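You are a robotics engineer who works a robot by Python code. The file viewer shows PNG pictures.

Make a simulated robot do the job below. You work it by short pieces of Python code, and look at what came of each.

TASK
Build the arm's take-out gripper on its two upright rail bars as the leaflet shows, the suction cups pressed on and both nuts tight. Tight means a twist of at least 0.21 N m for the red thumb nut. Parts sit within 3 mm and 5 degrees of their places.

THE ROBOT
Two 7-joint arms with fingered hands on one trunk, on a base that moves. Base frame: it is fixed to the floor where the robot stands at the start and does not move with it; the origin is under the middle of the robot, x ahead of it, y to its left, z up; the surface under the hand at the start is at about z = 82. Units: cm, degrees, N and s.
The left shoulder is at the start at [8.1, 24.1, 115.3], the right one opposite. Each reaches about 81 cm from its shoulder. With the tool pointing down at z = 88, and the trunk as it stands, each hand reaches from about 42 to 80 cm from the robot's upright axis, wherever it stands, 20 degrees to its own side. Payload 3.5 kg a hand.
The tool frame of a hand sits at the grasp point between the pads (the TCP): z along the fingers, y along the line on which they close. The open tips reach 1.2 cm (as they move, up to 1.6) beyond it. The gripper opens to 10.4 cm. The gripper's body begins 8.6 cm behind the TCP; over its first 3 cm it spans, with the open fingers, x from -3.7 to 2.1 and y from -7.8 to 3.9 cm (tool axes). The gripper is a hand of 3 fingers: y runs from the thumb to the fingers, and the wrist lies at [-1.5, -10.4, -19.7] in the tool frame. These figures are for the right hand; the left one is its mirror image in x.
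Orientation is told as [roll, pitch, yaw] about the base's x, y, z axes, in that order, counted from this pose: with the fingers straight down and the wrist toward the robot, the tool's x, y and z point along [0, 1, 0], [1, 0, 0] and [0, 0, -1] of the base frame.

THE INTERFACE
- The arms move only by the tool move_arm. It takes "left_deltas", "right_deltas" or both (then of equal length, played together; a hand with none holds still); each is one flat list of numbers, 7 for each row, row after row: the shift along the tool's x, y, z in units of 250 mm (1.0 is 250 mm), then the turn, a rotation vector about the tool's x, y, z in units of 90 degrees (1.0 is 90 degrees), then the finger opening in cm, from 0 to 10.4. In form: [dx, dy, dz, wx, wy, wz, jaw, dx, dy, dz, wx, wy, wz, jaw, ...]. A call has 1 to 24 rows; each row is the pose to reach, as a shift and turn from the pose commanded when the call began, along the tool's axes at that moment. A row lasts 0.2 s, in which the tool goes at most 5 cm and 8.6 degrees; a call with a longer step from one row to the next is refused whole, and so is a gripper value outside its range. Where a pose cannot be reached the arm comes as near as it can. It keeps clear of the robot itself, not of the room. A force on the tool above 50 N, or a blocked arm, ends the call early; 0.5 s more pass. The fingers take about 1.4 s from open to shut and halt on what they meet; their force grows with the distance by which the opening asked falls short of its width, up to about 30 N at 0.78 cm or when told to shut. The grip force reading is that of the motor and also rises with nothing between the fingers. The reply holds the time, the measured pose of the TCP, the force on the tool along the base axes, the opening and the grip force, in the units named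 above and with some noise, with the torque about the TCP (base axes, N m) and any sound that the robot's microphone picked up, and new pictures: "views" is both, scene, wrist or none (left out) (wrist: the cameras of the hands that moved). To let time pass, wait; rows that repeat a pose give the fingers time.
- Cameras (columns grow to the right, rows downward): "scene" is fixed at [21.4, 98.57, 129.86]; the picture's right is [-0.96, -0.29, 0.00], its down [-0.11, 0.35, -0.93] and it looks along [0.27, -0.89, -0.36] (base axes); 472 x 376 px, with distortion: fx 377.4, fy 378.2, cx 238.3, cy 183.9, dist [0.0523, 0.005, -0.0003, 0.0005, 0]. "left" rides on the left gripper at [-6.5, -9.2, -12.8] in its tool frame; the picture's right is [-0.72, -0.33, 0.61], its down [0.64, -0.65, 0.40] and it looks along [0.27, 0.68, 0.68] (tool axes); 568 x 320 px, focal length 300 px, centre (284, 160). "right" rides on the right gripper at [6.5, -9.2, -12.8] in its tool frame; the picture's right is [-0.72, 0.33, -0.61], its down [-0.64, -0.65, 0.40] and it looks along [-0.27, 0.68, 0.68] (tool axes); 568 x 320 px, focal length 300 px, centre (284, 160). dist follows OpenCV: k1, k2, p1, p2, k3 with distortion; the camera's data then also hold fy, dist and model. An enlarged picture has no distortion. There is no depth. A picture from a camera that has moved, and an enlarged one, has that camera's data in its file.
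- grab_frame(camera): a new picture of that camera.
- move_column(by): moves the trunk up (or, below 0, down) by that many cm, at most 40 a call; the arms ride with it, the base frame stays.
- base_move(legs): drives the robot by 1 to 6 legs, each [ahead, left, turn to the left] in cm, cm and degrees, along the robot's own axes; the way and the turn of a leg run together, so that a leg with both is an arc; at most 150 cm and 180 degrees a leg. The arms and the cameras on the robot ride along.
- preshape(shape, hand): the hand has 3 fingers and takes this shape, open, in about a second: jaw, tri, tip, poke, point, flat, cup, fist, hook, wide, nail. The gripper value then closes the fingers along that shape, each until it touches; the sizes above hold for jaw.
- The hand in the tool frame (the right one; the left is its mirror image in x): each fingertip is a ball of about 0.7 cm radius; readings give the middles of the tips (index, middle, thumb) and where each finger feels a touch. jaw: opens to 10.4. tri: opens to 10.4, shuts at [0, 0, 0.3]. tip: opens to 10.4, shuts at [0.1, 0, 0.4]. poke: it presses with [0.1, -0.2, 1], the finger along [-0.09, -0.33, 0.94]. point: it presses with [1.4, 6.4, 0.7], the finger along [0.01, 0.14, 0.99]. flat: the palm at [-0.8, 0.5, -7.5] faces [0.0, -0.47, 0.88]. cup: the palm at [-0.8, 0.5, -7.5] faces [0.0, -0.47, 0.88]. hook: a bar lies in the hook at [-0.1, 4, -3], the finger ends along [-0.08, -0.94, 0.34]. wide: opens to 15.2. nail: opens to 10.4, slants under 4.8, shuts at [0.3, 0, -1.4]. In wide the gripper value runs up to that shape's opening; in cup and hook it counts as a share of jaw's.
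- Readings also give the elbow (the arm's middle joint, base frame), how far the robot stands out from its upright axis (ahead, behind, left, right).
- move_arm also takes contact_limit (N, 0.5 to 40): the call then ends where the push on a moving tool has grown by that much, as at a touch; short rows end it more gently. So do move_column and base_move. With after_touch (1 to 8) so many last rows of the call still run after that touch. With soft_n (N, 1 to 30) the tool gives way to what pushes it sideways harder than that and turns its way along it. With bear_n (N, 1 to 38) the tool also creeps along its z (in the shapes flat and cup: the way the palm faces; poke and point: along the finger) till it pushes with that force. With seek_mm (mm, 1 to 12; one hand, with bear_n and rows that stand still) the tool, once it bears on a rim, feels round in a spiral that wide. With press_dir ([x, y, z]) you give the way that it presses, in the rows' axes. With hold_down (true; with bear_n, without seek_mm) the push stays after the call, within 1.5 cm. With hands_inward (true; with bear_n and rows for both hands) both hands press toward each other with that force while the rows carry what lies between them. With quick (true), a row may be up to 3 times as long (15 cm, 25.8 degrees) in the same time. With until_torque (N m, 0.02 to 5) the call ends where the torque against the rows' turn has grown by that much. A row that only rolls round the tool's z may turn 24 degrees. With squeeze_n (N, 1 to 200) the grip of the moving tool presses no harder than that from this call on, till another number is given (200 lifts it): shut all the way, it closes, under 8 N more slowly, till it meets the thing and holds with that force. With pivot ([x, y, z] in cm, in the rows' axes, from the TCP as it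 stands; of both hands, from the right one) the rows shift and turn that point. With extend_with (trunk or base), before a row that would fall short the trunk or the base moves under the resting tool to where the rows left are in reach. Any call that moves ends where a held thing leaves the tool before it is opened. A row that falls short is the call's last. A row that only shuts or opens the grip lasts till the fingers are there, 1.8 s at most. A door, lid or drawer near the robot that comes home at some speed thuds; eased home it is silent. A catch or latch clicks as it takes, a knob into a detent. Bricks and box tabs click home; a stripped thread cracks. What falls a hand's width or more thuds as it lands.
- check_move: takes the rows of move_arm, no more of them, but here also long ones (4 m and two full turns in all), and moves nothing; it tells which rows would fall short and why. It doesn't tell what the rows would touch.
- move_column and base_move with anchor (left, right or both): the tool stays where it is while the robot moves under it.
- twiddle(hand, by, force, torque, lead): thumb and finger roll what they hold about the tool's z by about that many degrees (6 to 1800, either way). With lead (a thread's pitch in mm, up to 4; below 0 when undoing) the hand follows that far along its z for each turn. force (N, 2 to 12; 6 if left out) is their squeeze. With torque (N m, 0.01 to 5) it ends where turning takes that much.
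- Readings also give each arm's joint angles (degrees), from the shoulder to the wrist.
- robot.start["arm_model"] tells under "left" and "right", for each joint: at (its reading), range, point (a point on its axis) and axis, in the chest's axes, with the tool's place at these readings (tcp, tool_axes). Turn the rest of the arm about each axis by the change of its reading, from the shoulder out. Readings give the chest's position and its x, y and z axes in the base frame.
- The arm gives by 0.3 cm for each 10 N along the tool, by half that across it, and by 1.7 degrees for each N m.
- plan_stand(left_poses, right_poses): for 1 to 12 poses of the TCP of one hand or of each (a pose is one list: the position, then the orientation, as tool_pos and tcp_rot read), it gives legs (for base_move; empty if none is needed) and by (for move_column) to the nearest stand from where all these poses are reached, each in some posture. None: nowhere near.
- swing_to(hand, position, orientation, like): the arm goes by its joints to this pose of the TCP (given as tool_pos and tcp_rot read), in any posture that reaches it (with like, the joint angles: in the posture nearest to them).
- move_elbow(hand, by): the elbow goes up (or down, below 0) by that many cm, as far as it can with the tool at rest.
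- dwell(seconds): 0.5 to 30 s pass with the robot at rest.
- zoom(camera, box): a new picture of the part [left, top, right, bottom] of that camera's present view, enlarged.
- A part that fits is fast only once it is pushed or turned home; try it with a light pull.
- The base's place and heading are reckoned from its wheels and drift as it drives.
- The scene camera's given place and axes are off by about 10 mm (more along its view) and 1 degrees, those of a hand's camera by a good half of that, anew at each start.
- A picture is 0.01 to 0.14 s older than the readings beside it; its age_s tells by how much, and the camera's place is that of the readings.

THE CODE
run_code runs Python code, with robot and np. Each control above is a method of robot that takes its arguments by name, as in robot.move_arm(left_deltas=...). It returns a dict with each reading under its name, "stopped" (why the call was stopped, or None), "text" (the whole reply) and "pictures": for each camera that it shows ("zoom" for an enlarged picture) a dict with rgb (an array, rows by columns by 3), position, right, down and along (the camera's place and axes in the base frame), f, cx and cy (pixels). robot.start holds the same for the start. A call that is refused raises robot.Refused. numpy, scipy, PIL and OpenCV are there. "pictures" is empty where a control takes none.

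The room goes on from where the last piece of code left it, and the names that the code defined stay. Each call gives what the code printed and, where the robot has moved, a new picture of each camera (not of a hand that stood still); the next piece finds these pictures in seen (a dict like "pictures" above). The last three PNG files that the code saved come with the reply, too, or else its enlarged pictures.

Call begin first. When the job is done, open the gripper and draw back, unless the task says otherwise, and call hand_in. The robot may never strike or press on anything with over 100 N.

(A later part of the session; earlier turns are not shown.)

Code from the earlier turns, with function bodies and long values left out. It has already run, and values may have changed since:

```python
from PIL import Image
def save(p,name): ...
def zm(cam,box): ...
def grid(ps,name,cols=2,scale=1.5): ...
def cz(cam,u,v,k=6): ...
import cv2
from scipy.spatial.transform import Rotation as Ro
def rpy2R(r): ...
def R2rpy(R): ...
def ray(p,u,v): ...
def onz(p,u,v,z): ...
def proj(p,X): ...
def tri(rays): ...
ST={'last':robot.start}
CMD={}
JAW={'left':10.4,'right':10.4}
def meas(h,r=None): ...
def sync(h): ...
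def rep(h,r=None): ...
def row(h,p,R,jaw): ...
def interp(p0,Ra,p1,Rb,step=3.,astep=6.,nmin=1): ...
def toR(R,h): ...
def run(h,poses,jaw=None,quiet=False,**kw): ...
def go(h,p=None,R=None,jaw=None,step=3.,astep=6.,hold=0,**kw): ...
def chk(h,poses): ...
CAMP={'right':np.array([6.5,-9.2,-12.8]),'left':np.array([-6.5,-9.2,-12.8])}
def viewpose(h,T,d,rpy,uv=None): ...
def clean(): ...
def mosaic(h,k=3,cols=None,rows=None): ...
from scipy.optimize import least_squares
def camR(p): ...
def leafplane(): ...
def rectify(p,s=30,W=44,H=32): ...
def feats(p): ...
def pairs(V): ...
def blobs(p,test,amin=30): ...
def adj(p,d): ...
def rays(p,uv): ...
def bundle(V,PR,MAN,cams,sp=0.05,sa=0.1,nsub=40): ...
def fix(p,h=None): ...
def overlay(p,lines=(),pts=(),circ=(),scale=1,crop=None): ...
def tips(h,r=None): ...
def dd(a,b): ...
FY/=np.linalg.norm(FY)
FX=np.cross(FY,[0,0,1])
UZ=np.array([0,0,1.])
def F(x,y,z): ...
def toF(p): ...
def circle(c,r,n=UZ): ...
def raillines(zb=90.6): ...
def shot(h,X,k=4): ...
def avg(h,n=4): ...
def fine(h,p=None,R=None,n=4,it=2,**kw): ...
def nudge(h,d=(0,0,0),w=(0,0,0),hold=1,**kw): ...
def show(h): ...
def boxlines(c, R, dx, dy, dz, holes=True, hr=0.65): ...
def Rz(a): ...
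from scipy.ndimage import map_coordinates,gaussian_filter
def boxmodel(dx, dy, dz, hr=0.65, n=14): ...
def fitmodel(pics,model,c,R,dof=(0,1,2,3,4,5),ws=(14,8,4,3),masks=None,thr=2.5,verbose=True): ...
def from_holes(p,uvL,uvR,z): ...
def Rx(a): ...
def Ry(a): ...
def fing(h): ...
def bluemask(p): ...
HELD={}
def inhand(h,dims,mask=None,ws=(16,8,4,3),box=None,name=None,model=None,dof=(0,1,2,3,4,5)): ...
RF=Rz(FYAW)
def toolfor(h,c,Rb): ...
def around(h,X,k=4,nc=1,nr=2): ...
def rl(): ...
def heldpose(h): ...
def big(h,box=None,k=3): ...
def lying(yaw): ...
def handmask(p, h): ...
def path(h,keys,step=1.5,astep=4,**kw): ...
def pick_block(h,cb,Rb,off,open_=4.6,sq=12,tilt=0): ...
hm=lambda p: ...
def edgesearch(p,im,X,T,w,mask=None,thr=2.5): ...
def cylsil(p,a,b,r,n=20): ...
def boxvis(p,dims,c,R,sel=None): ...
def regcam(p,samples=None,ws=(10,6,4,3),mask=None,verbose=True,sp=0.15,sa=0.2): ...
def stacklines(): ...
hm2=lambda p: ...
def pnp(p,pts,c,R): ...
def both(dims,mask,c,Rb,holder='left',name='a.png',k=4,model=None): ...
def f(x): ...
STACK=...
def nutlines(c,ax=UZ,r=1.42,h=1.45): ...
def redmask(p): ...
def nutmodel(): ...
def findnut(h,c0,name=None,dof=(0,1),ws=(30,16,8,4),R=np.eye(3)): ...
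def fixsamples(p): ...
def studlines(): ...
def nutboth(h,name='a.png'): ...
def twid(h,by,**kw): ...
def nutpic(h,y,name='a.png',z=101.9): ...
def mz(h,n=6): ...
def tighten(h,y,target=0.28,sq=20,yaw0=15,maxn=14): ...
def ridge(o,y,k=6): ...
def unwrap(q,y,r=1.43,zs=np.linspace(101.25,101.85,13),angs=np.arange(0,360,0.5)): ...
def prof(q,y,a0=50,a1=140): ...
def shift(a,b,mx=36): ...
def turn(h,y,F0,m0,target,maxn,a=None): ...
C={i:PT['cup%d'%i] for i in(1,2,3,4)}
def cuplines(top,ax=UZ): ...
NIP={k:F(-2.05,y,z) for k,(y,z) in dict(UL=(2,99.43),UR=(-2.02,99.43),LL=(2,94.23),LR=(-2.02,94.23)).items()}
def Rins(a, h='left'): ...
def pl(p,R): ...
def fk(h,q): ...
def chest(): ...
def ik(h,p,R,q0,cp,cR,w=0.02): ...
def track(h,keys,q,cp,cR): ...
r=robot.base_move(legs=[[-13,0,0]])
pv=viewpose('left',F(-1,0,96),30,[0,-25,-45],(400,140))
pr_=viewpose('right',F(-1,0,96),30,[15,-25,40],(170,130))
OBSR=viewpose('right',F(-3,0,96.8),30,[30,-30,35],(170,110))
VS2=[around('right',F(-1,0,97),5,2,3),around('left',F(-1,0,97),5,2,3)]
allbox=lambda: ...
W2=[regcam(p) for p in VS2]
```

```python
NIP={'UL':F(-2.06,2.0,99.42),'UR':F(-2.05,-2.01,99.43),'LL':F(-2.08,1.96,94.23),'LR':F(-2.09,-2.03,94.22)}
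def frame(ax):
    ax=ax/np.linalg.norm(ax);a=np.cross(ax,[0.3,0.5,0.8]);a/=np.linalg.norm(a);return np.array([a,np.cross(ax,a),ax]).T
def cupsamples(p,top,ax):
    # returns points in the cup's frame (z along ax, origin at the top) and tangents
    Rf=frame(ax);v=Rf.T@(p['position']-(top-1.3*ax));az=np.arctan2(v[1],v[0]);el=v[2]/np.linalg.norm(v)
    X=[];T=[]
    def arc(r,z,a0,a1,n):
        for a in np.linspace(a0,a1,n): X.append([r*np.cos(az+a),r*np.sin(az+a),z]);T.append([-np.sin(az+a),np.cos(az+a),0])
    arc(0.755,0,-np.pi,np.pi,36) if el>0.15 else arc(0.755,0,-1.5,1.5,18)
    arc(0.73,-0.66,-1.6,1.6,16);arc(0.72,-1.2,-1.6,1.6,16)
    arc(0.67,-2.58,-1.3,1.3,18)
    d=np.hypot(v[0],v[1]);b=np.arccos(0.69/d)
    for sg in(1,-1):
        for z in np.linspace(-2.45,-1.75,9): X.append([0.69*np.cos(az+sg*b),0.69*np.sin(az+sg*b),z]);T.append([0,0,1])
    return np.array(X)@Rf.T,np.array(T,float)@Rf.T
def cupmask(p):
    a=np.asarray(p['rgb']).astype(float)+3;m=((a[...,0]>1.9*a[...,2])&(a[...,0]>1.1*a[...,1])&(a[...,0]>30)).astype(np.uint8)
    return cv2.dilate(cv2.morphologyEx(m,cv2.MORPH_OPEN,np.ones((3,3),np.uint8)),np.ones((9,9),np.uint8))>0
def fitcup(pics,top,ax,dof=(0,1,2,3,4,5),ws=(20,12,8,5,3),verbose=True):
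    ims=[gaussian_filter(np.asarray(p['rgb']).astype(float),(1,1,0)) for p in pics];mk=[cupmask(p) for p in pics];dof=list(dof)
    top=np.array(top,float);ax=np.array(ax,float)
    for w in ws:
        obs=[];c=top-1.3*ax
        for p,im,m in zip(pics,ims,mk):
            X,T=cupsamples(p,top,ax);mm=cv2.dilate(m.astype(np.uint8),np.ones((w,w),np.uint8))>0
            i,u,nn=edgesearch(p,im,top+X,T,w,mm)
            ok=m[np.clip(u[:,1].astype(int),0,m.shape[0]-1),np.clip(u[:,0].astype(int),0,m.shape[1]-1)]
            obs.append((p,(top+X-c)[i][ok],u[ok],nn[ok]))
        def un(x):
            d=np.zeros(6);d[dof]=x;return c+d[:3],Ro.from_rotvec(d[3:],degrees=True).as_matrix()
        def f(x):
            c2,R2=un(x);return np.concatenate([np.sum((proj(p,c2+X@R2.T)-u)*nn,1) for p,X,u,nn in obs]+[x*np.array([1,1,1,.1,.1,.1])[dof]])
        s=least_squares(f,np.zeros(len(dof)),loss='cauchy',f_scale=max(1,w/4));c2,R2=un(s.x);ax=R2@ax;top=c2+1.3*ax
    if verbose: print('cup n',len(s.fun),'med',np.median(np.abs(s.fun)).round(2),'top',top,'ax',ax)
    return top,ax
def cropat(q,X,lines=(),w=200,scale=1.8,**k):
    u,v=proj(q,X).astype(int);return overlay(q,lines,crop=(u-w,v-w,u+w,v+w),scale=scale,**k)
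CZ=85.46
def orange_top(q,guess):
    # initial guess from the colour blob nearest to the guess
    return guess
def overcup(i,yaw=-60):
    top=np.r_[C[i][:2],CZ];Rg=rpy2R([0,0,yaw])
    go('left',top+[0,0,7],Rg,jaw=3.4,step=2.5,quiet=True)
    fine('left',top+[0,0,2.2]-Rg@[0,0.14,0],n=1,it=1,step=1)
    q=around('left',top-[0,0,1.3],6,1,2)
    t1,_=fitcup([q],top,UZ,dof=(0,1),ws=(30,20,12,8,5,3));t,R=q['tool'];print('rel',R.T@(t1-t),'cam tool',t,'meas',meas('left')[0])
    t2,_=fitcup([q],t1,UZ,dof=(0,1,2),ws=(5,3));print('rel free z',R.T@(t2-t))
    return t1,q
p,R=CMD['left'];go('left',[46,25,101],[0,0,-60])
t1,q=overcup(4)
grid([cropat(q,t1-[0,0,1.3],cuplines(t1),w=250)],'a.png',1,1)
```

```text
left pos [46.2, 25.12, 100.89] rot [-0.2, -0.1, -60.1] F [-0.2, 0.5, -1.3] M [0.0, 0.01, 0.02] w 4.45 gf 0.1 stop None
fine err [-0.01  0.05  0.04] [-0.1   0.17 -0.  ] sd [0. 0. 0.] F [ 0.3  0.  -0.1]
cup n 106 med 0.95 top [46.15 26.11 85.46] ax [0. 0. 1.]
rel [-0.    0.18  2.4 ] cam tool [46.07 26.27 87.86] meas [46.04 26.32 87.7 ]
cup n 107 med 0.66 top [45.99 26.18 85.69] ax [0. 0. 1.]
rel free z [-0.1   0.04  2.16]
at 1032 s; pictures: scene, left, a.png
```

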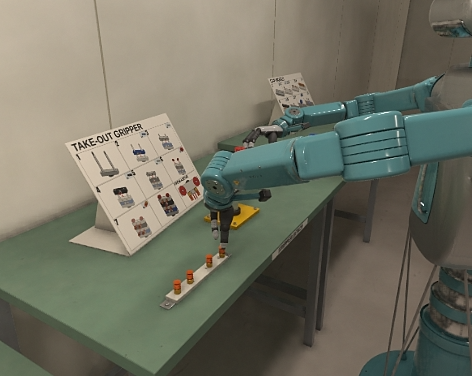

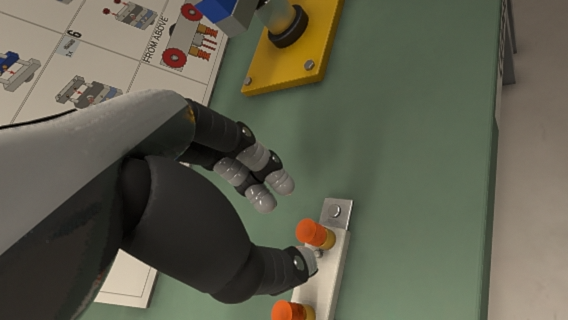

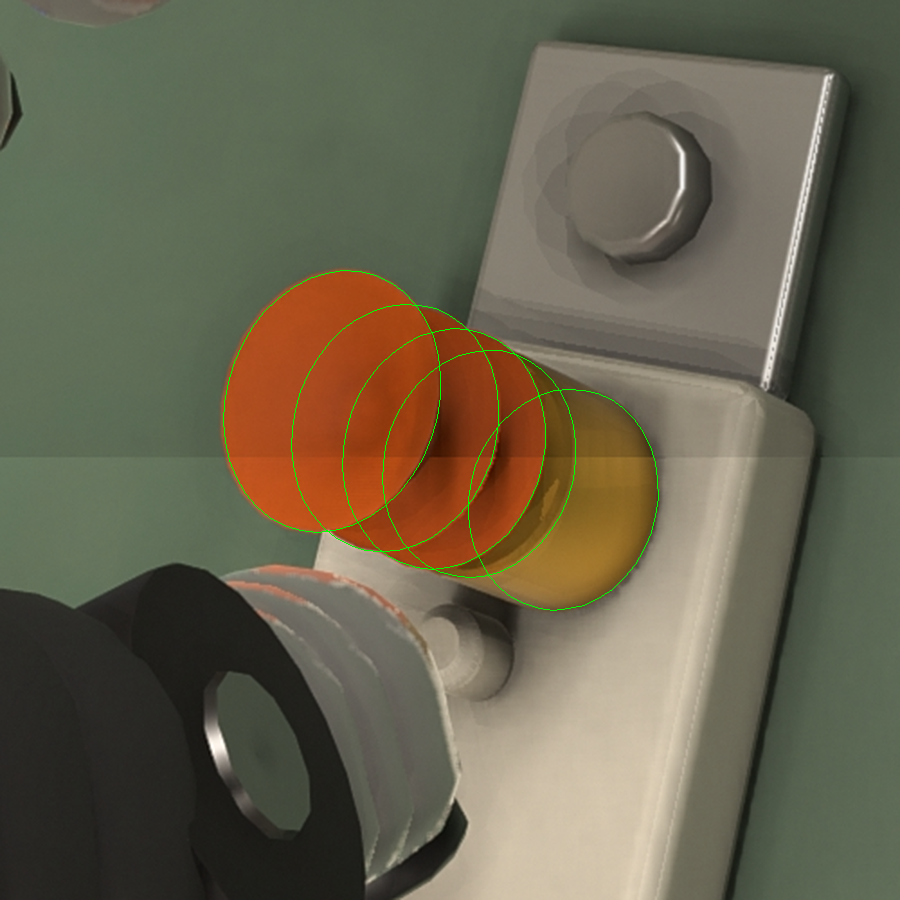

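```python
def relcup(guess,zt=None):
    q=around('left',guess-[0,0,1.3],6,1,2)
    t,R=q['tool'];dz=t[2]-(meas('left')[0][2]+t[2]+CMD['left'][0][2])/3
    t1,_=fitcup([q],np.r_[guess[:2],CZ+dz+0.05],UZ,dof=(0,1),ws=(20,12,8,5,3),verbose=False);a=R.T@(t1-t)
    t2,_=fitcup([q],t1,UZ,dof=(0,1,2),ws=(5,3),verbose=False);b=R.T@(t2-t)
    print('rel',a,'free',b,'tips',ST['last']['left_fingertips']);return a,b,q,t1
p,R=CMD['left']
r=go('left',[p[0],p[1],84.9],step=0.4,contact_limit=2)
go('left',jaw=2.4,hold=2)
a_,b_,q,t1=relcup(t1)
ims=[cropat(q,t1-[0,0,1.3],cuplines(t1),w=280,scale=1.4)]
grid(ims+[shot('scene',t1,6)],'a.png',2,1)
```

```text
left pos [46.03, 26.32, 85.01] rot [0.3, 0.0, -60.0] F [0.5, 0.3, 0.2] M [-0.01, 0.01, 0.0] w 3.32 gf 0.1 stop None
left pos [46.02, 26.33, 85.04] rot [0.3, 0.0, -60.0] F [0.1, 0.1, 0.3] M [0.04, 0.0, -0.02] w 2.5 gf 0.2 stop None
rel [-0.13  0.02 -0.55] free [-0.12  0.03 -0.53] tips [[-0.76, 1.87, 0.46], [0.91, 1.88, 0.4], [-0.02, -2.05, 0.28]]
at 1035 s; pictures: scene, left, a.png
```

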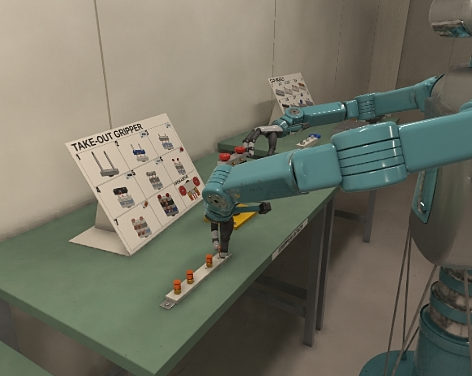

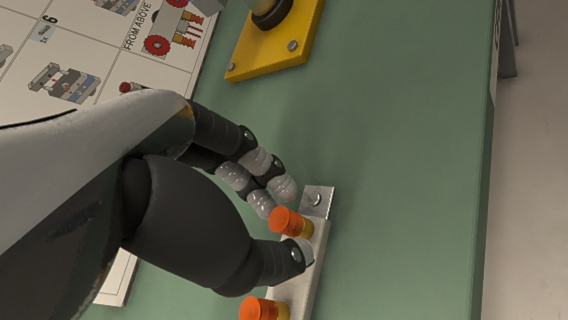

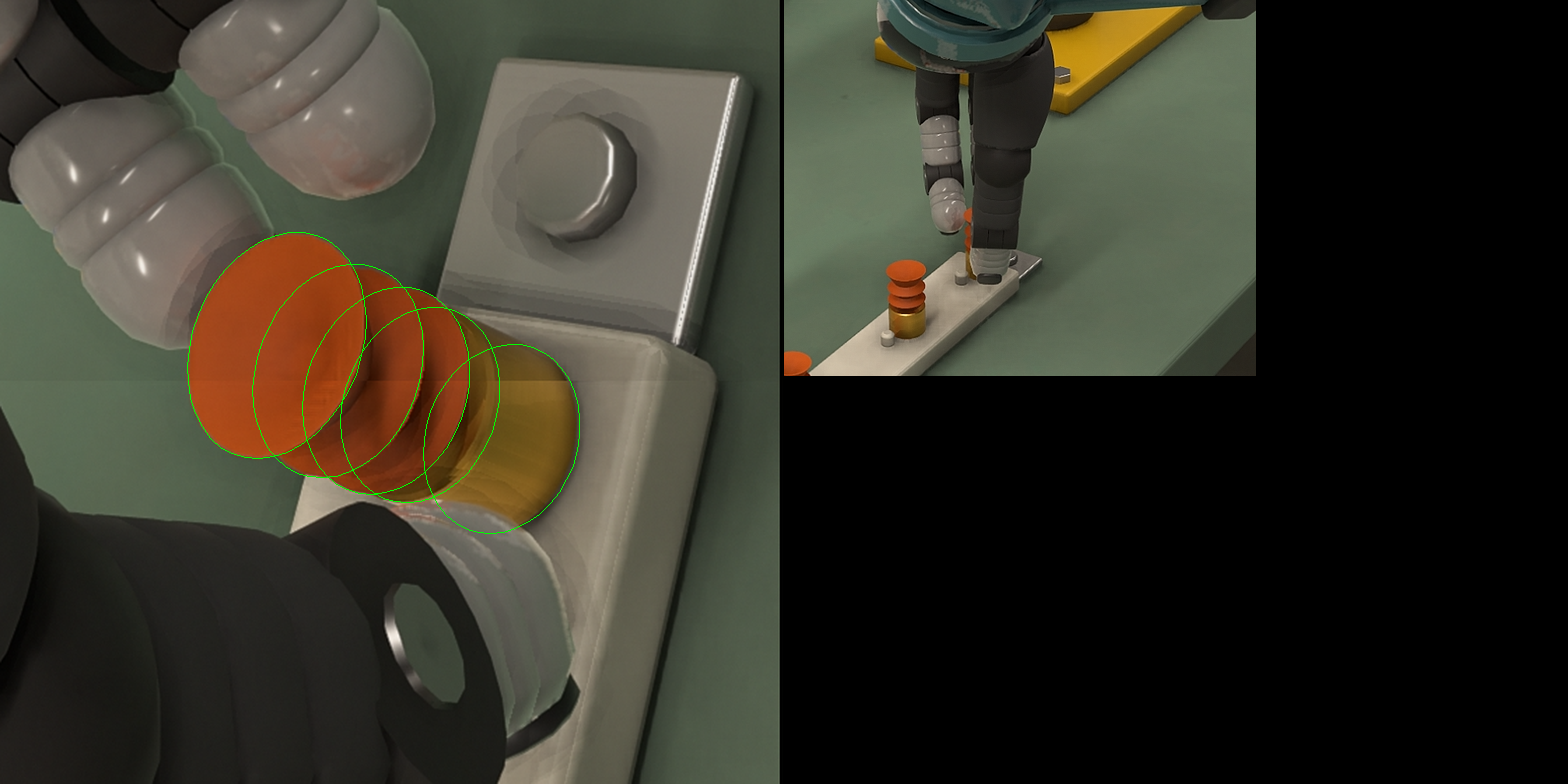

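```python
print(CMD['left'][0], R2rpy(CMD['left'][1]), JAW)
print(NIP)
```

```text
[46.05 26.27 84.9 ] [  0.   0. -60.] {'left': 2.4, 'right': 4.6}
{'UL': array([49.29,  5.27, 99.42]), 'UR': array([48.32,  1.38, 99.43]), 'LL': array([49.26,  5.23, 94.23]), 'LR': array([48.27,  1.37, 94.22])}
at 1035 s; pictures: none, as the robot has not moved
```

```python
R=CMD['left'][1]
nudge('left',R@np.array([-0.12,-0.10,0]))
print(meas('left')[0])
a,b,q,t1=relcup(np.r_[C[4][:2],CZ])
im=cropat(q,t1-[0,0,1.3],cuplines(t1),w=280,scale=1.6)
grid([im],'a.png',1,1)
fing('left')
```

```text
[46.04 26.35 85.1 ]
rel [ 0.04  0.2  -0.47] free [ 0.    0.15 -0.54] tips [[-0.76, 1.87, 0.46], [0.91, 1.88, 0.4], [-0.02, -2.05, 0.28]]
tips [[-0.76, 1.87, 0.46], [0.91, 1.88, 0.4], [-0.02, -2.05, 0.28]] touch None w 2.5 gf 0.1 mean None
at 1036 s; pictures: scene, a.png
```

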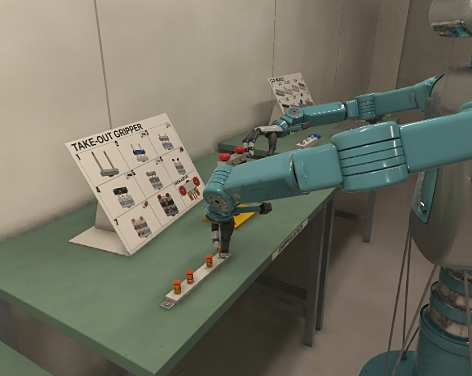

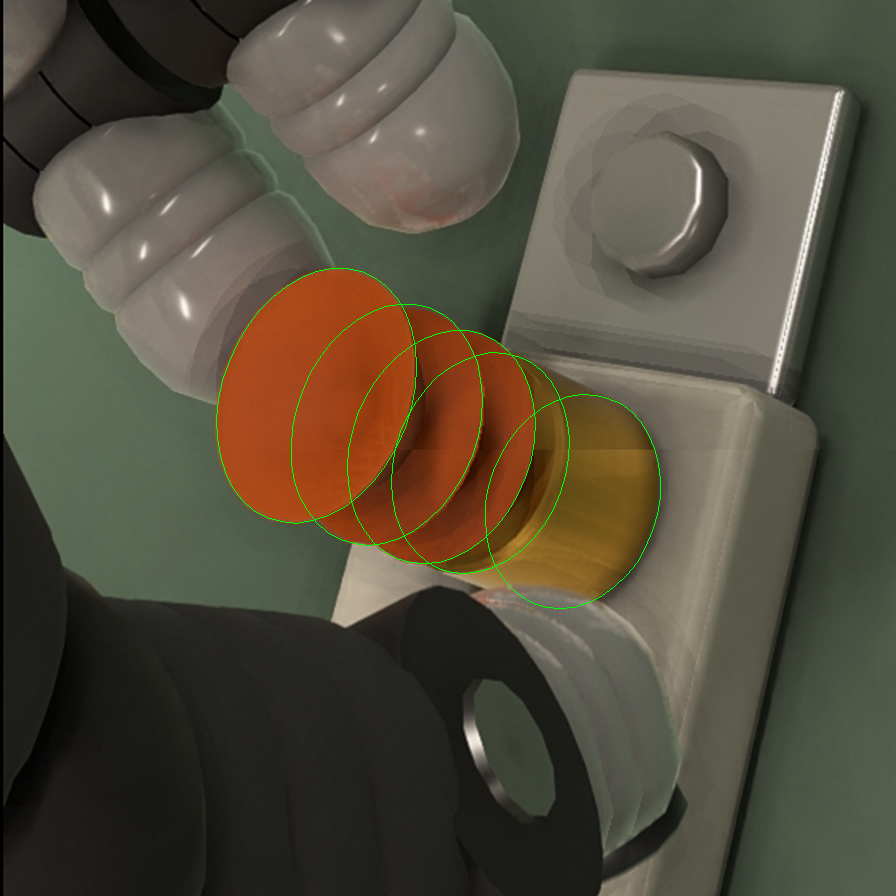

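```python
r=go('left',jaw=0,squeeze_n=6,hold=3)
fing('left');print(r['text'][:1500])
a,b,q,t1=relcup(t1)
t2,ax2=fitcup([q],t1,UZ,dof=(0,1,3,4),ws=(8,5,3))
im=cropat(q,t1-[0,0,1.3],cuplines(t2,ax2),w=280,scale=1.6)
grid([im],'a.png',1,1)
```

```text
left pos [46.03, 26.34, 85.09] rot [0.3, -0.1, -60.1] F [0.9, -1.0, 0.4] M [-0.03, 0.0, -0.03] w 0.79 gf 4.5 stop None
tips [[-0.79, 0.86, 0.48], [0.92, 0.89, 0.38], [0.0, -1.21, 0.29]] touch [[-0.51, 0.48, 0.45], [0.52, 0.5, 0.43], [0.04, -0.71, 0.29]] w 0.79 gf 4.5 mean [0.13, -0.15, 0.27]
clock: 1037.7
left_tool_pos: [46.03, 26.34, 85.09]
left_tcp_rot: [0.3, -0.1, -60.1]
left_contact_force: [0.9, -1.0, 0.4]
left_mean force: [0.13, -0.15, 0.27]
left_moment: [-0.03, 0.0, -0.03]
left_grip_width: 0.79
left_gripper_force: 4.5
left_shape: tri
left_fingertips: [[-0.79, 0.86, 0.48], [0.92, 0.89, 0.38], [0.0, -1.21, 0.29]]
left_touch: [[-0.51, 0.48, 0.45], [0.52, 0.5, 0.43], [0.04, -0.71, 0.29]]
left_joint angles: [96.7, 45.8, -112.4, 70.8, 129.8, -40.4, -56.8]
left_elbow: [17.42, 44.25, 115.35]
right_tool_pos: [47.15, -13.46, 95.94]
right_tcp_rot: [30.1, -30.0, 34.8]
right_contact_force: [0.8, -0.5, -0.1]
right_mean force: [0.0, 0.11, 0.09]
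right_moment: [-0.01, 0.04, 0.0]
right_grip_width: 4.6
right_gripper_force: 0.1
right_shape: tri
right_fingertips: [[0.89, 2.98, 0.44], [-0.84, 2.98, 0.39], [-0.07, -3.07, 0.31]]
right_joint angles: [73.3, 48.6, -74.2, 82.1, 138.5, -29.2, -43.1]
right_elbow: [14.7, -44.7, 108.28]
left joints allow a turn about the tool's z of: [40.0, -20.0]
trunk travel left (down, up): [-27.1, 48.3]
robot x, y, heading: [-12.84, 0.01, 0.3]
stands out: [65.9, 24.0, 50.8, 51.9]
chest position: [-7.53, -0.03, 117.55]
chest axes: [[0.9882, 0.001, -0.1529], [-0.001, 1.0, 0.0], [0.1529, 0.0001, 0.9882]]
rel [ 0.06  0.11 -0.47] free [ 0.02  0.05 -0.55] tips [[-0.79, 0.86, 0.48], [0.92, 0.89, 0.38], [0.0, -1.21, 0.29]]
cup n 67 med 0.43 top [46.08 26.28 85.59] ax [0.04 0.03 1.  ]
at 1038 s; pictures: scene, left, a.png
```

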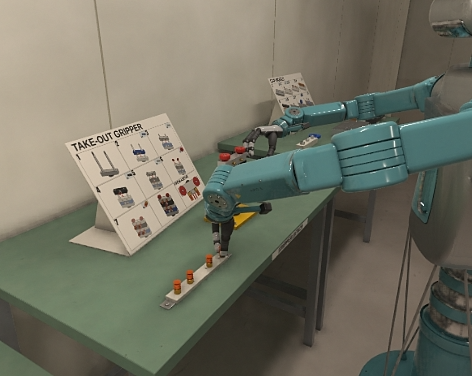

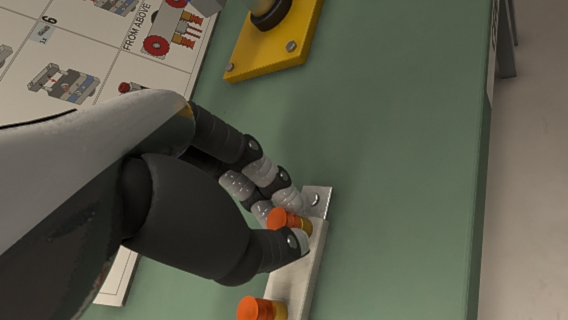

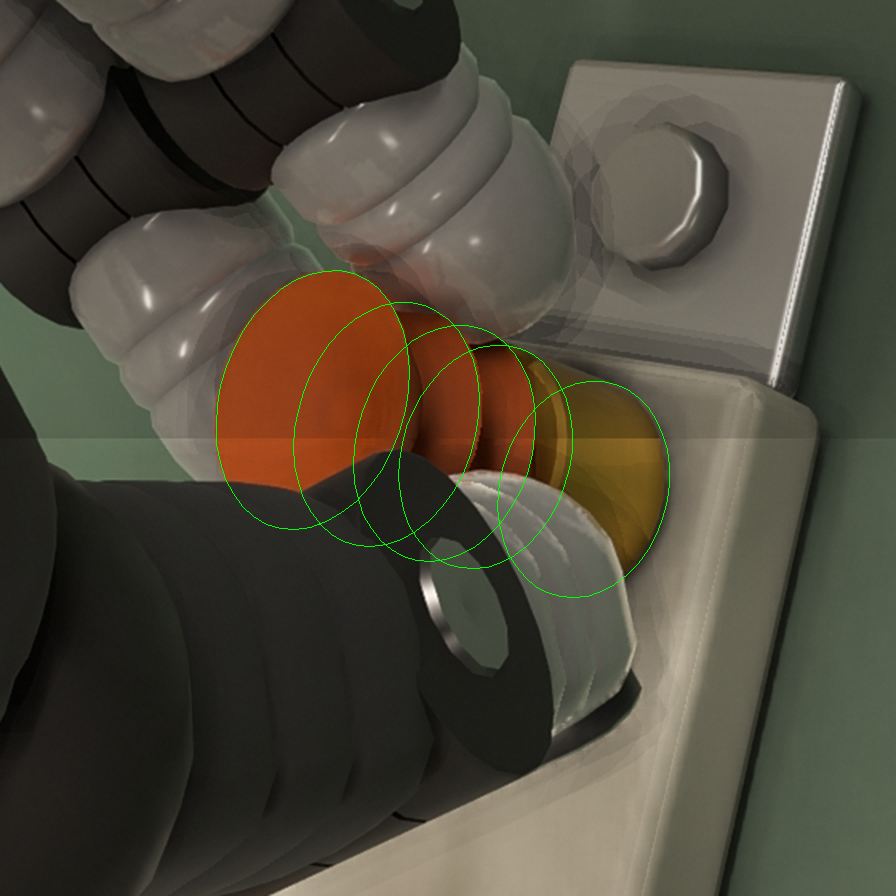

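```python
r=go('left',jaw=0,squeeze_n=12,hold=2,quiet=True);fing('left')
p,R=CMD['left']
r=go('left',p+[0,0,1.5],step=0.3,hold=1);fing('left')
if not r['stopped']:
    r=go('left',p+[0,0,7],step=0.8,hold=1);fing('left')
t,R=meas('left')
g=t+R@[0.02,0.05,-0.52]
q=around('left',g-[0,0,1.3],6,1,2)
t2,ax2=fitcup([q],g,UZ,dof=(0,1,3,4),ws=(12,8,5,3))
t,R=q['tool'];print(R.T@(t2-t),R.T@ax2)
im=cropat(q,t2-[0,0,1.3],cuplines(t2,ax2),w=280,scale=1.6)
grid([im],'a.png',1,1)
```

```text
tips [[-0.89, 0.78, 0.29], [0.82, 0.92, 0.44], [0.03, -1.17, 0.3]] touch [[-0.47, 0.49, 0.43], [0.43, 0.56, 0.3], [-0.01, -0.68, 0.25]] w 0.75 gf 8.0 mean [0.01, -0.18, 0.21]
left pos [45.92, 26.39, 86.36] rot [0.3, -0.1, -60.1] F [-0.1, -0.5, 0.1] M [0.0, 0.01, 0.02] w 0.7 gf 8.3 stop None
tips [[-0.89, 0.78, 0.29], [0.72, 0.96, 0.28], [0.0, -1.33, 0.34]] touch [[-0.53, 0.5, 0.39], [0.37, 0.52, 0.29], [0.05, -0.75, 0.32]] w 0.7 gf 8.3 mean None
left pos [45.87, 26.26, 92.08] rot [0.3, -0.1, -60.1] F [0.8, -0.4, 0.1] M [0.01, 0.01, 0.01] w 0.59 gf 8.6 stop None
tips [[-0.88, 0.85, 0.38], [0.72, 0.96, 0.28], [0.0, -1.22, 0.29]] touch [[-0.44, 0.5, 0.44], [0.4, 0.66, 0.27], [-0.02, -0.61, 0.3]] w 0.59 gf 8.6 mean None
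cup n 56 med 0.03 top [46.01 26.16 92.6 ] ax [ 0.   -0.02  1.  ]
[-0.03  0.13 -0.52] [-0.    0.02 -1.  ]
at 1042 s; pictures: scene, left, a.png
```

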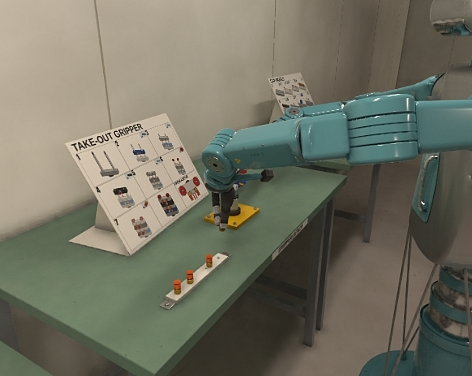

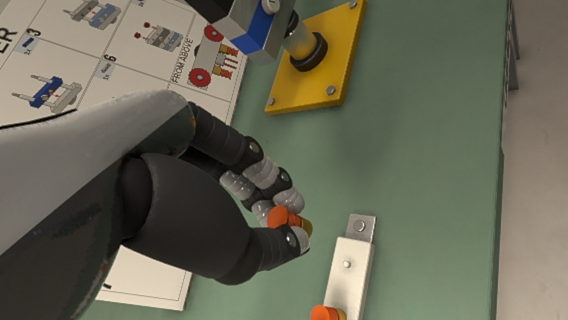

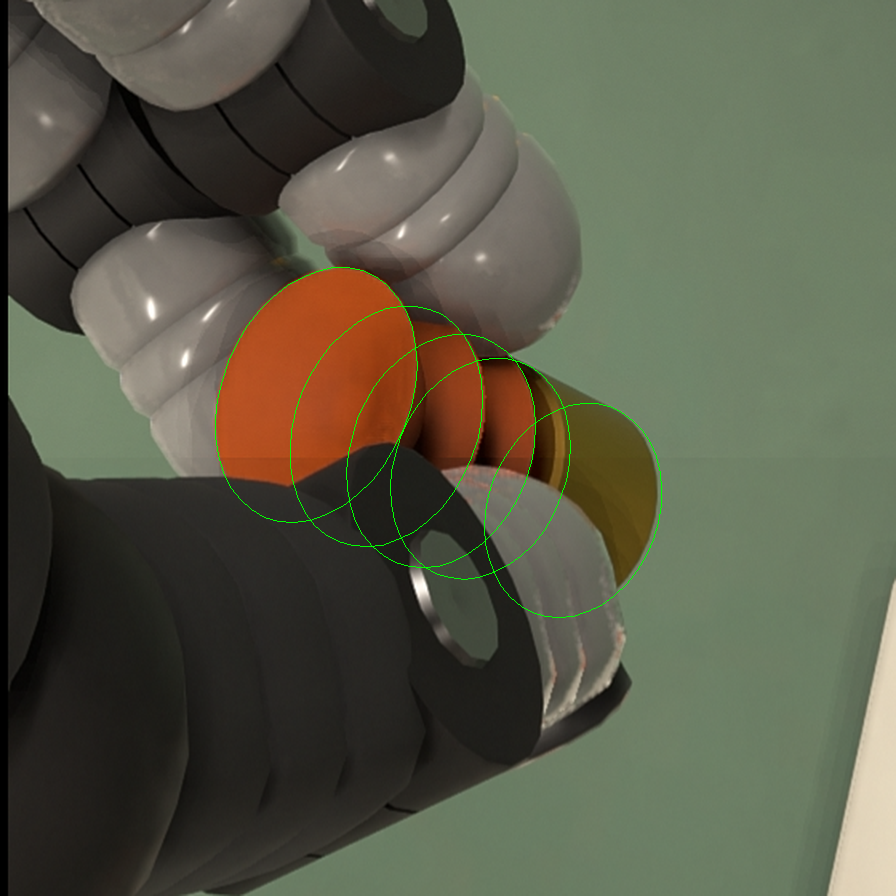

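```python
HELD['cup']=(R.T@(t2-t),R.T@ax2)
Ri=Rins(10);N=NIP['LR']
keys=[([44,22,97],rpy2R([0,0,-95])),(N-10*FX+6*FY+[0,0,2],Ri),(N-6*FX,Ri),(N-1*FX,Ri)]
print(chk('left',keys))
print(R2rpy(Ri))
for k in keys: print(k[0], k[0]+toR(k[1],'left')@[1.5,-10.4,-19.7], k[0]+toR(k[1],'left')@CAMP['left'])
```

```text
every row is in reach
left fingertips at the last pose, as now bent (base frame): [[47.5, 0.8, 93.3], [47.3, 0.5, 95.0], [47.9, 2.7, 94.5]]
[  90.     10.   -104.21]
[44, 22, 97] [ 46.4   32.23 116.7 ] [ 38.33  31.73 109.8 ]
[40.05  9.64 96.22] [23.4  24.15 99.5 ] [30.14 22.66 91.42]
[42.46  2.84 94.22] [25.81 17.35 97.5 ] [32.55 15.86 89.42]
[47.3   1.61 94.22] [30.66 16.12 97.5 ] [37.4  14.63 89.42]
at 1042 s; pictures: scene
```

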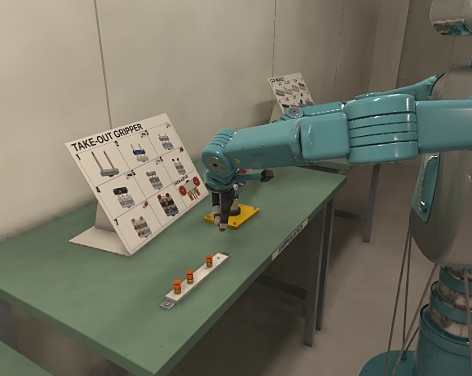

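```python
r=path('left',keys[:2],step=2,astep=5);fing('left')
if not r['stopped']:
    r=go('left',N-6.5*FX,Ri,step=1.5,hold=1);fing('left')
```

```text
left pos [40.2, 9.68, 96.2] rot [90.0, 10.1, -104.5] F [0.0, -0.4, -0.3] M [0.0, 0.01, 0.01] w 0.54 gf 8.2 stop None
tips [[-0.88, 0.85, 0.38], [0.9, 0.78, 0.37], [-0.08, -1.22, 0.32]] touch [[-0.58, 0.51, 0.38], [0.48, 0.46, 0.33], [-0.04, -0.74, 0.31]] w 0.54 gf 8.2 mean None
left pos [42.09, 3.01, 94.23] rot [90.1, 10.1, -104.5] F [-0.1, 0.6, -0.2] M [-0.01, 0.01, 0.0] w 0.54 gf 8.8 stop None
tips [[-0.88, 0.85, 0.38], [0.9, 0.78, 0.37], [-0.08, -1.22, 0.32]] touch [[-0.59, 0.5, 0.43], [0.51, 0.48, 0.35], [0.03, -0.74, 0.35]] w 0.54 gf 8.8 mean None
at 1049 s; pictures: scene, left
```

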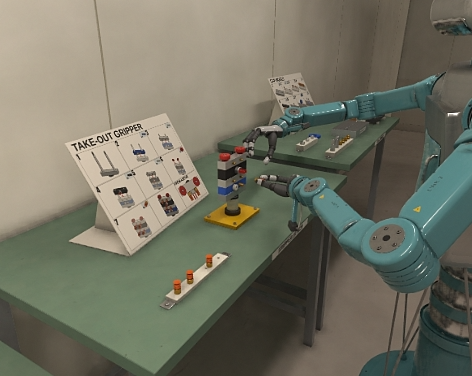

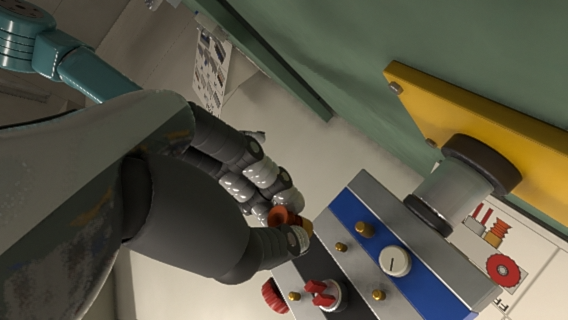

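```python
def cupat(N,gap,R):
    t,a=HELD['cup'];e=t-2.6*a
    return N-gap*FX-R@e
def niplines(N): return [circle(N+FX*s,0.275,FX) for s in (0,0.85)]+[circle(N+FX*0.85,0.69,FX)]
def lookcup(N,k=6,dof=(0,1,2,3,4,5)):
    t,R=meas('left');g=t+R@HELD['cup'][0];ax=R@HELD['cup'][1]
    ql=regcam(around('left',N+0.3*FX,3,2,2));qr=regcam(around('right',N-0.5*FX,4,2,3))
    t2,a2=fitcup([ql,qr],g,ax,dof=dof,ws=(12,8,5,3))
    e=t2-2.6*a2
    print('collar end rel nipple (F):',RF.T@(e-N),'axis deg',np.degrees(RF.T@(-a2))[1:],'model',RF.T@(g-2.6*ax-N))
    L=cuplines(t2,a2)+niplines(N)
    grid([cropat(ql,N-FX,L,w=130,scale=3),cropat(qr,N-FX,L,w=130,scale=3)],'a.png',2,1)
    return t2,a2,ql,qr
r=go('left',cupat(N,0.8,Ri),Ri,step=0.7,hold=1,contact_limit=3)
t2,a2,ql,qr=lookcup(N)
grid([ql,qr],'b.png',2,0.8)
```

```text
left pos [45.67, 2.17, 94.34] rot [90.0, 10.0, -104.5] F [0.3, -1.1, 0.0] M [-0.01, 0.01, 0.01] w 0.54 gf 8.4 stop None
reg [0.06 0.02 0.26 0.1  0.2  0.13] n 229 med 0.56
reg [ 0.22  0.14 -0.16  0.05 -0.15  0.08] n 373 med 0.57
cup n 104 med 0.13 top [45.12  2.01 94.28] ax [-0.98  0.21  0.01]
collar end rel nipple (F): [-0.62 -0.05  0.03] axis deg [ 2.18 -0.67] model [-0.64  0.06  0.09]
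at 1051 s; pictures: scene, left, a.png, b.png
```

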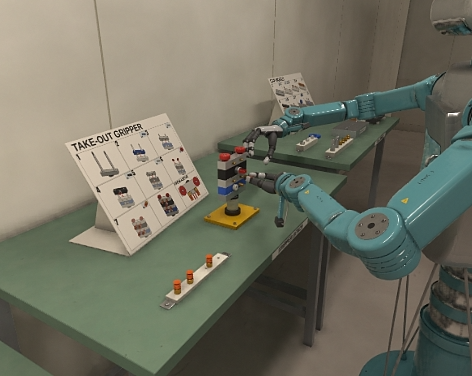

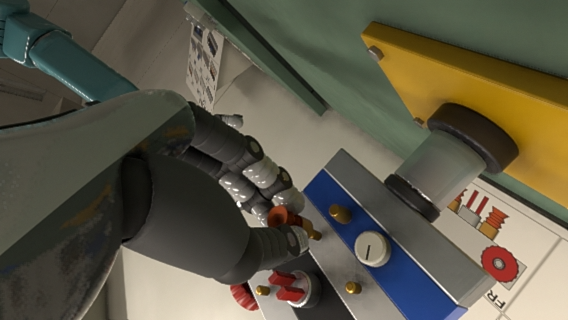

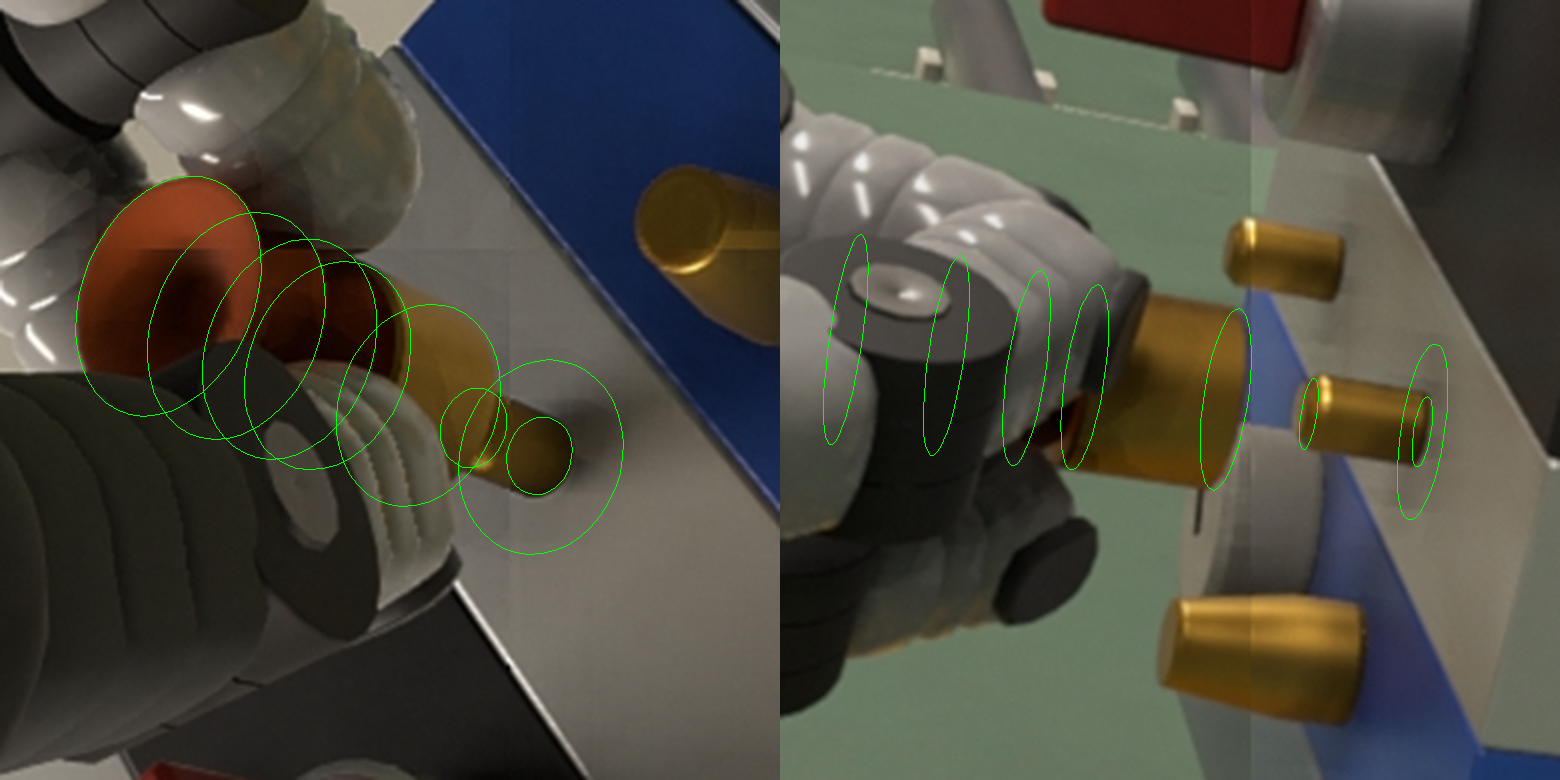

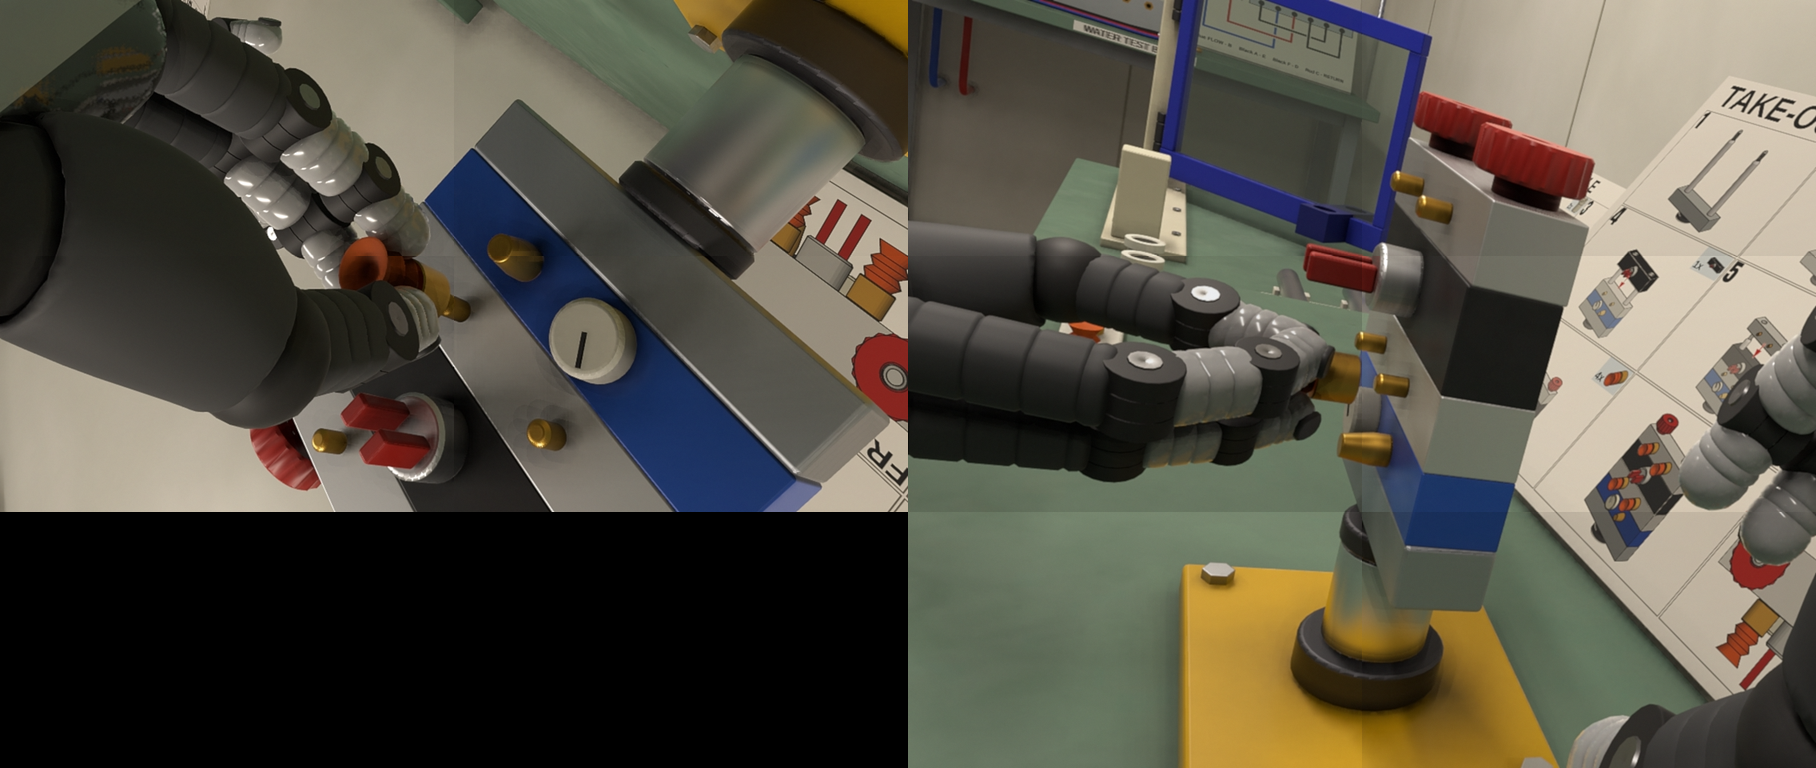

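```python
p0=CMD['left'][0].copy();m0=meas('left')[0]
r=go('left',p0+1.45*FX,Ri,step=0.15,hold=1,contact_limit=5,squeeze_n=16)
print(RF.T@(meas('left')[0]-m0));fing('left');print([l for l in r['text'].split('\n') if 'sound' in l.lower() or 'heard' in l.lower()])
t2,a2,ql,qr=lookcup(N)
```

```text
left pos [46.97, 1.85, 94.37] rot [90.0, 10.0, -104.5] F [-0.3, 0.8, -0.9] M [-0.01, 0.0, 0.0] w 0.65 gf 11.5 stop None
[1.34 0.01 0.03]
tips [[-0.97, 0.78, 0.33], [0.95, 0.79, 0.28], [0.03, -1.17, 0.26]] touch [[-0.59, 0.61, 0.29], [0.55, 0.39, 0.3], [0.04, -0.69, 0.2]] w 0.65 gf 11.5 mean None
[]
reg [ 0.11 -0.03  0.22  0.11  0.12  0.07] n 225 med 0.57
reg [ 0.18  0.14 -0.17  0.06 -0.06  0.05] n 354 med 0.69
cup n 103 med 0.35 top [46.47  1.67 94.3 ] ax [-0.98  0.19  0.03]
collar end rel nipple (F): [0.77 0.   0.  ] axis deg [ 3.41 -1.67] model [0.7  0.07 0.12]
at 1054 s; pictures: scene, left, a.png
```

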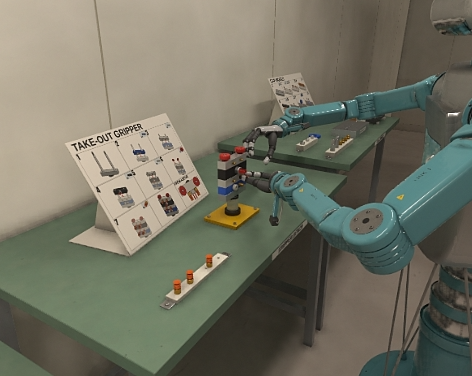

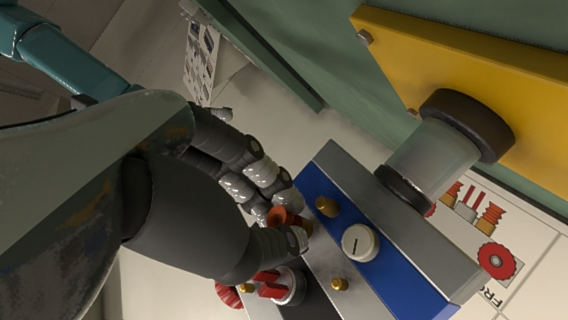

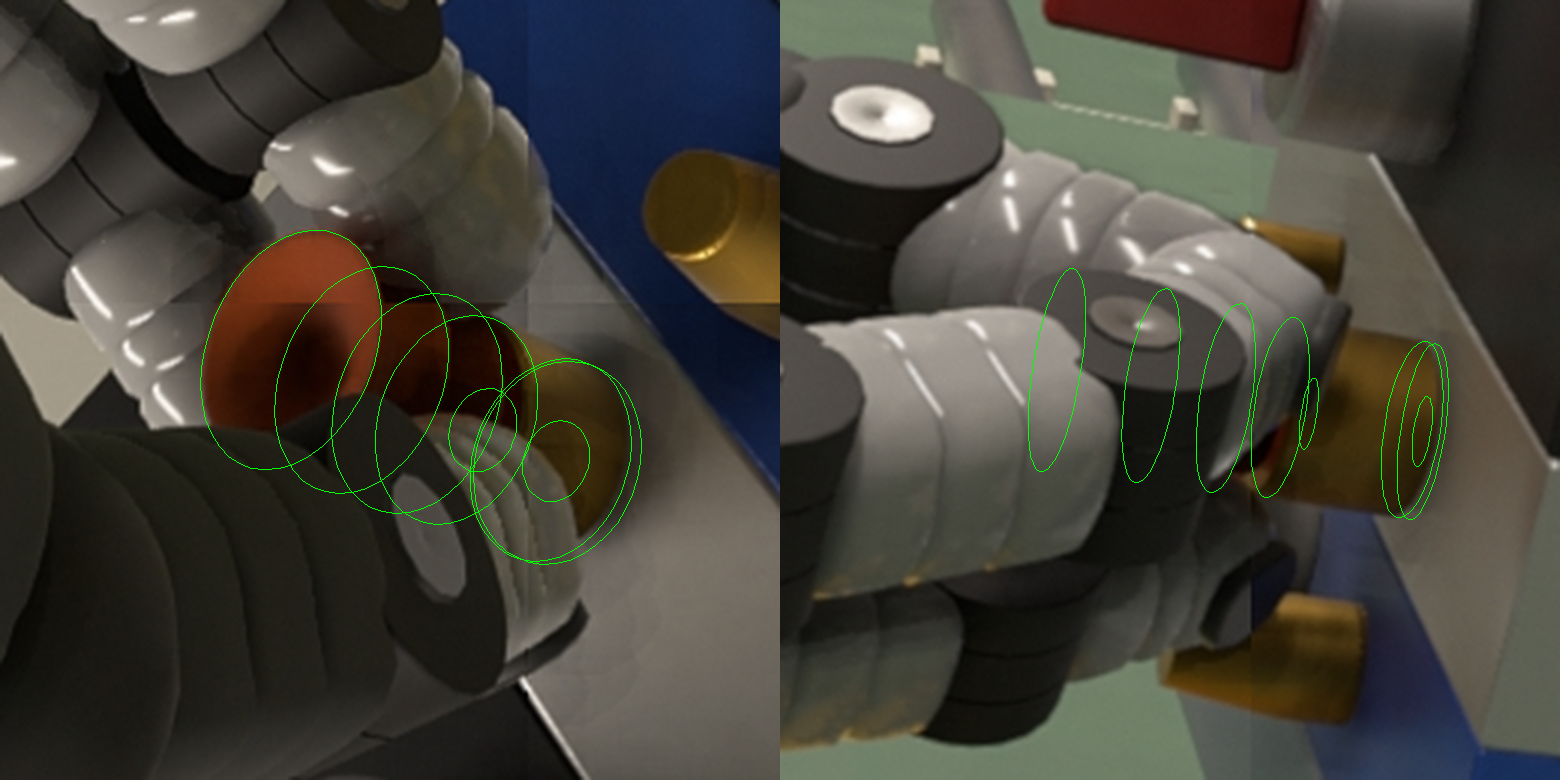

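```python
def extra(r):
    keys=('clock','left_','right_','left joints','right joints','trunk travel','robot x','stands out','chest ')
    return [l for l in r['text'].split('\n') if not l.startswith(keys)]
m1=meas('left')[0]
for k in range(6):
    r=nudge('left',0.1*FX,hold=2)
    print(k,RF.T@(meas('left')[0]-m1),'F',RF.T@np.array(r['left_mean force']),extra(r))
    if -(RF.T@np.array(r['left_mean force']))[0]>11 or r['stopped']: break
fing('left')
t2,a2,ql,qr=lookcup(N)
```

```text
0 [ 0.   -0.01 -0.01] F [-0.49  1.72 -0.18] []
1 [ 0.03  0.08 -0.05] F [-1.77  2.41 -0.11] ['heard: snap']
2 [ 0.07  0.08 -0.07] F [-3.83  3.63 -0.3 ] []
3 [ 0.07  0.08 -0.07] F [-4.22  3.84 -0.03] []
4 [ 0.13  0.16 -0.13] F [-5.59  3.74  0.15] []
5 [ 0.16  0.13 -0.13] F [-8.55  4.04  0.47] []
tips [[-0.91, 0.7, 0.32], [1.04, 0.69, 0.32], [0.01, -1.21, 0.23]] touch [[-0.47, 0.38, 0.25], [0.57, 0.44, 0.26], [0.11, -0.61, 0.21]] w 0.67 gf 16.2 mean [-7.3, 6.02, 0.47]
reg [0.15 0.02 0.15 0.09 0.25 0.03] n 211 med 0.56
reg [ 0.03  0.18 -0.14  0.03  0.03  0.1 ] n 355 med 0.57
cup n 101 med 0.24 top [46.55  1.76 94.27] ax [-0.98  0.22  0.01]
collar end rel nipple (F): [0.84 0.03 0.01] axis deg [ 1.67 -0.85] model [ 0.86  0.2  -0.01]
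at 1058 s; pictures: scene, a.png
```

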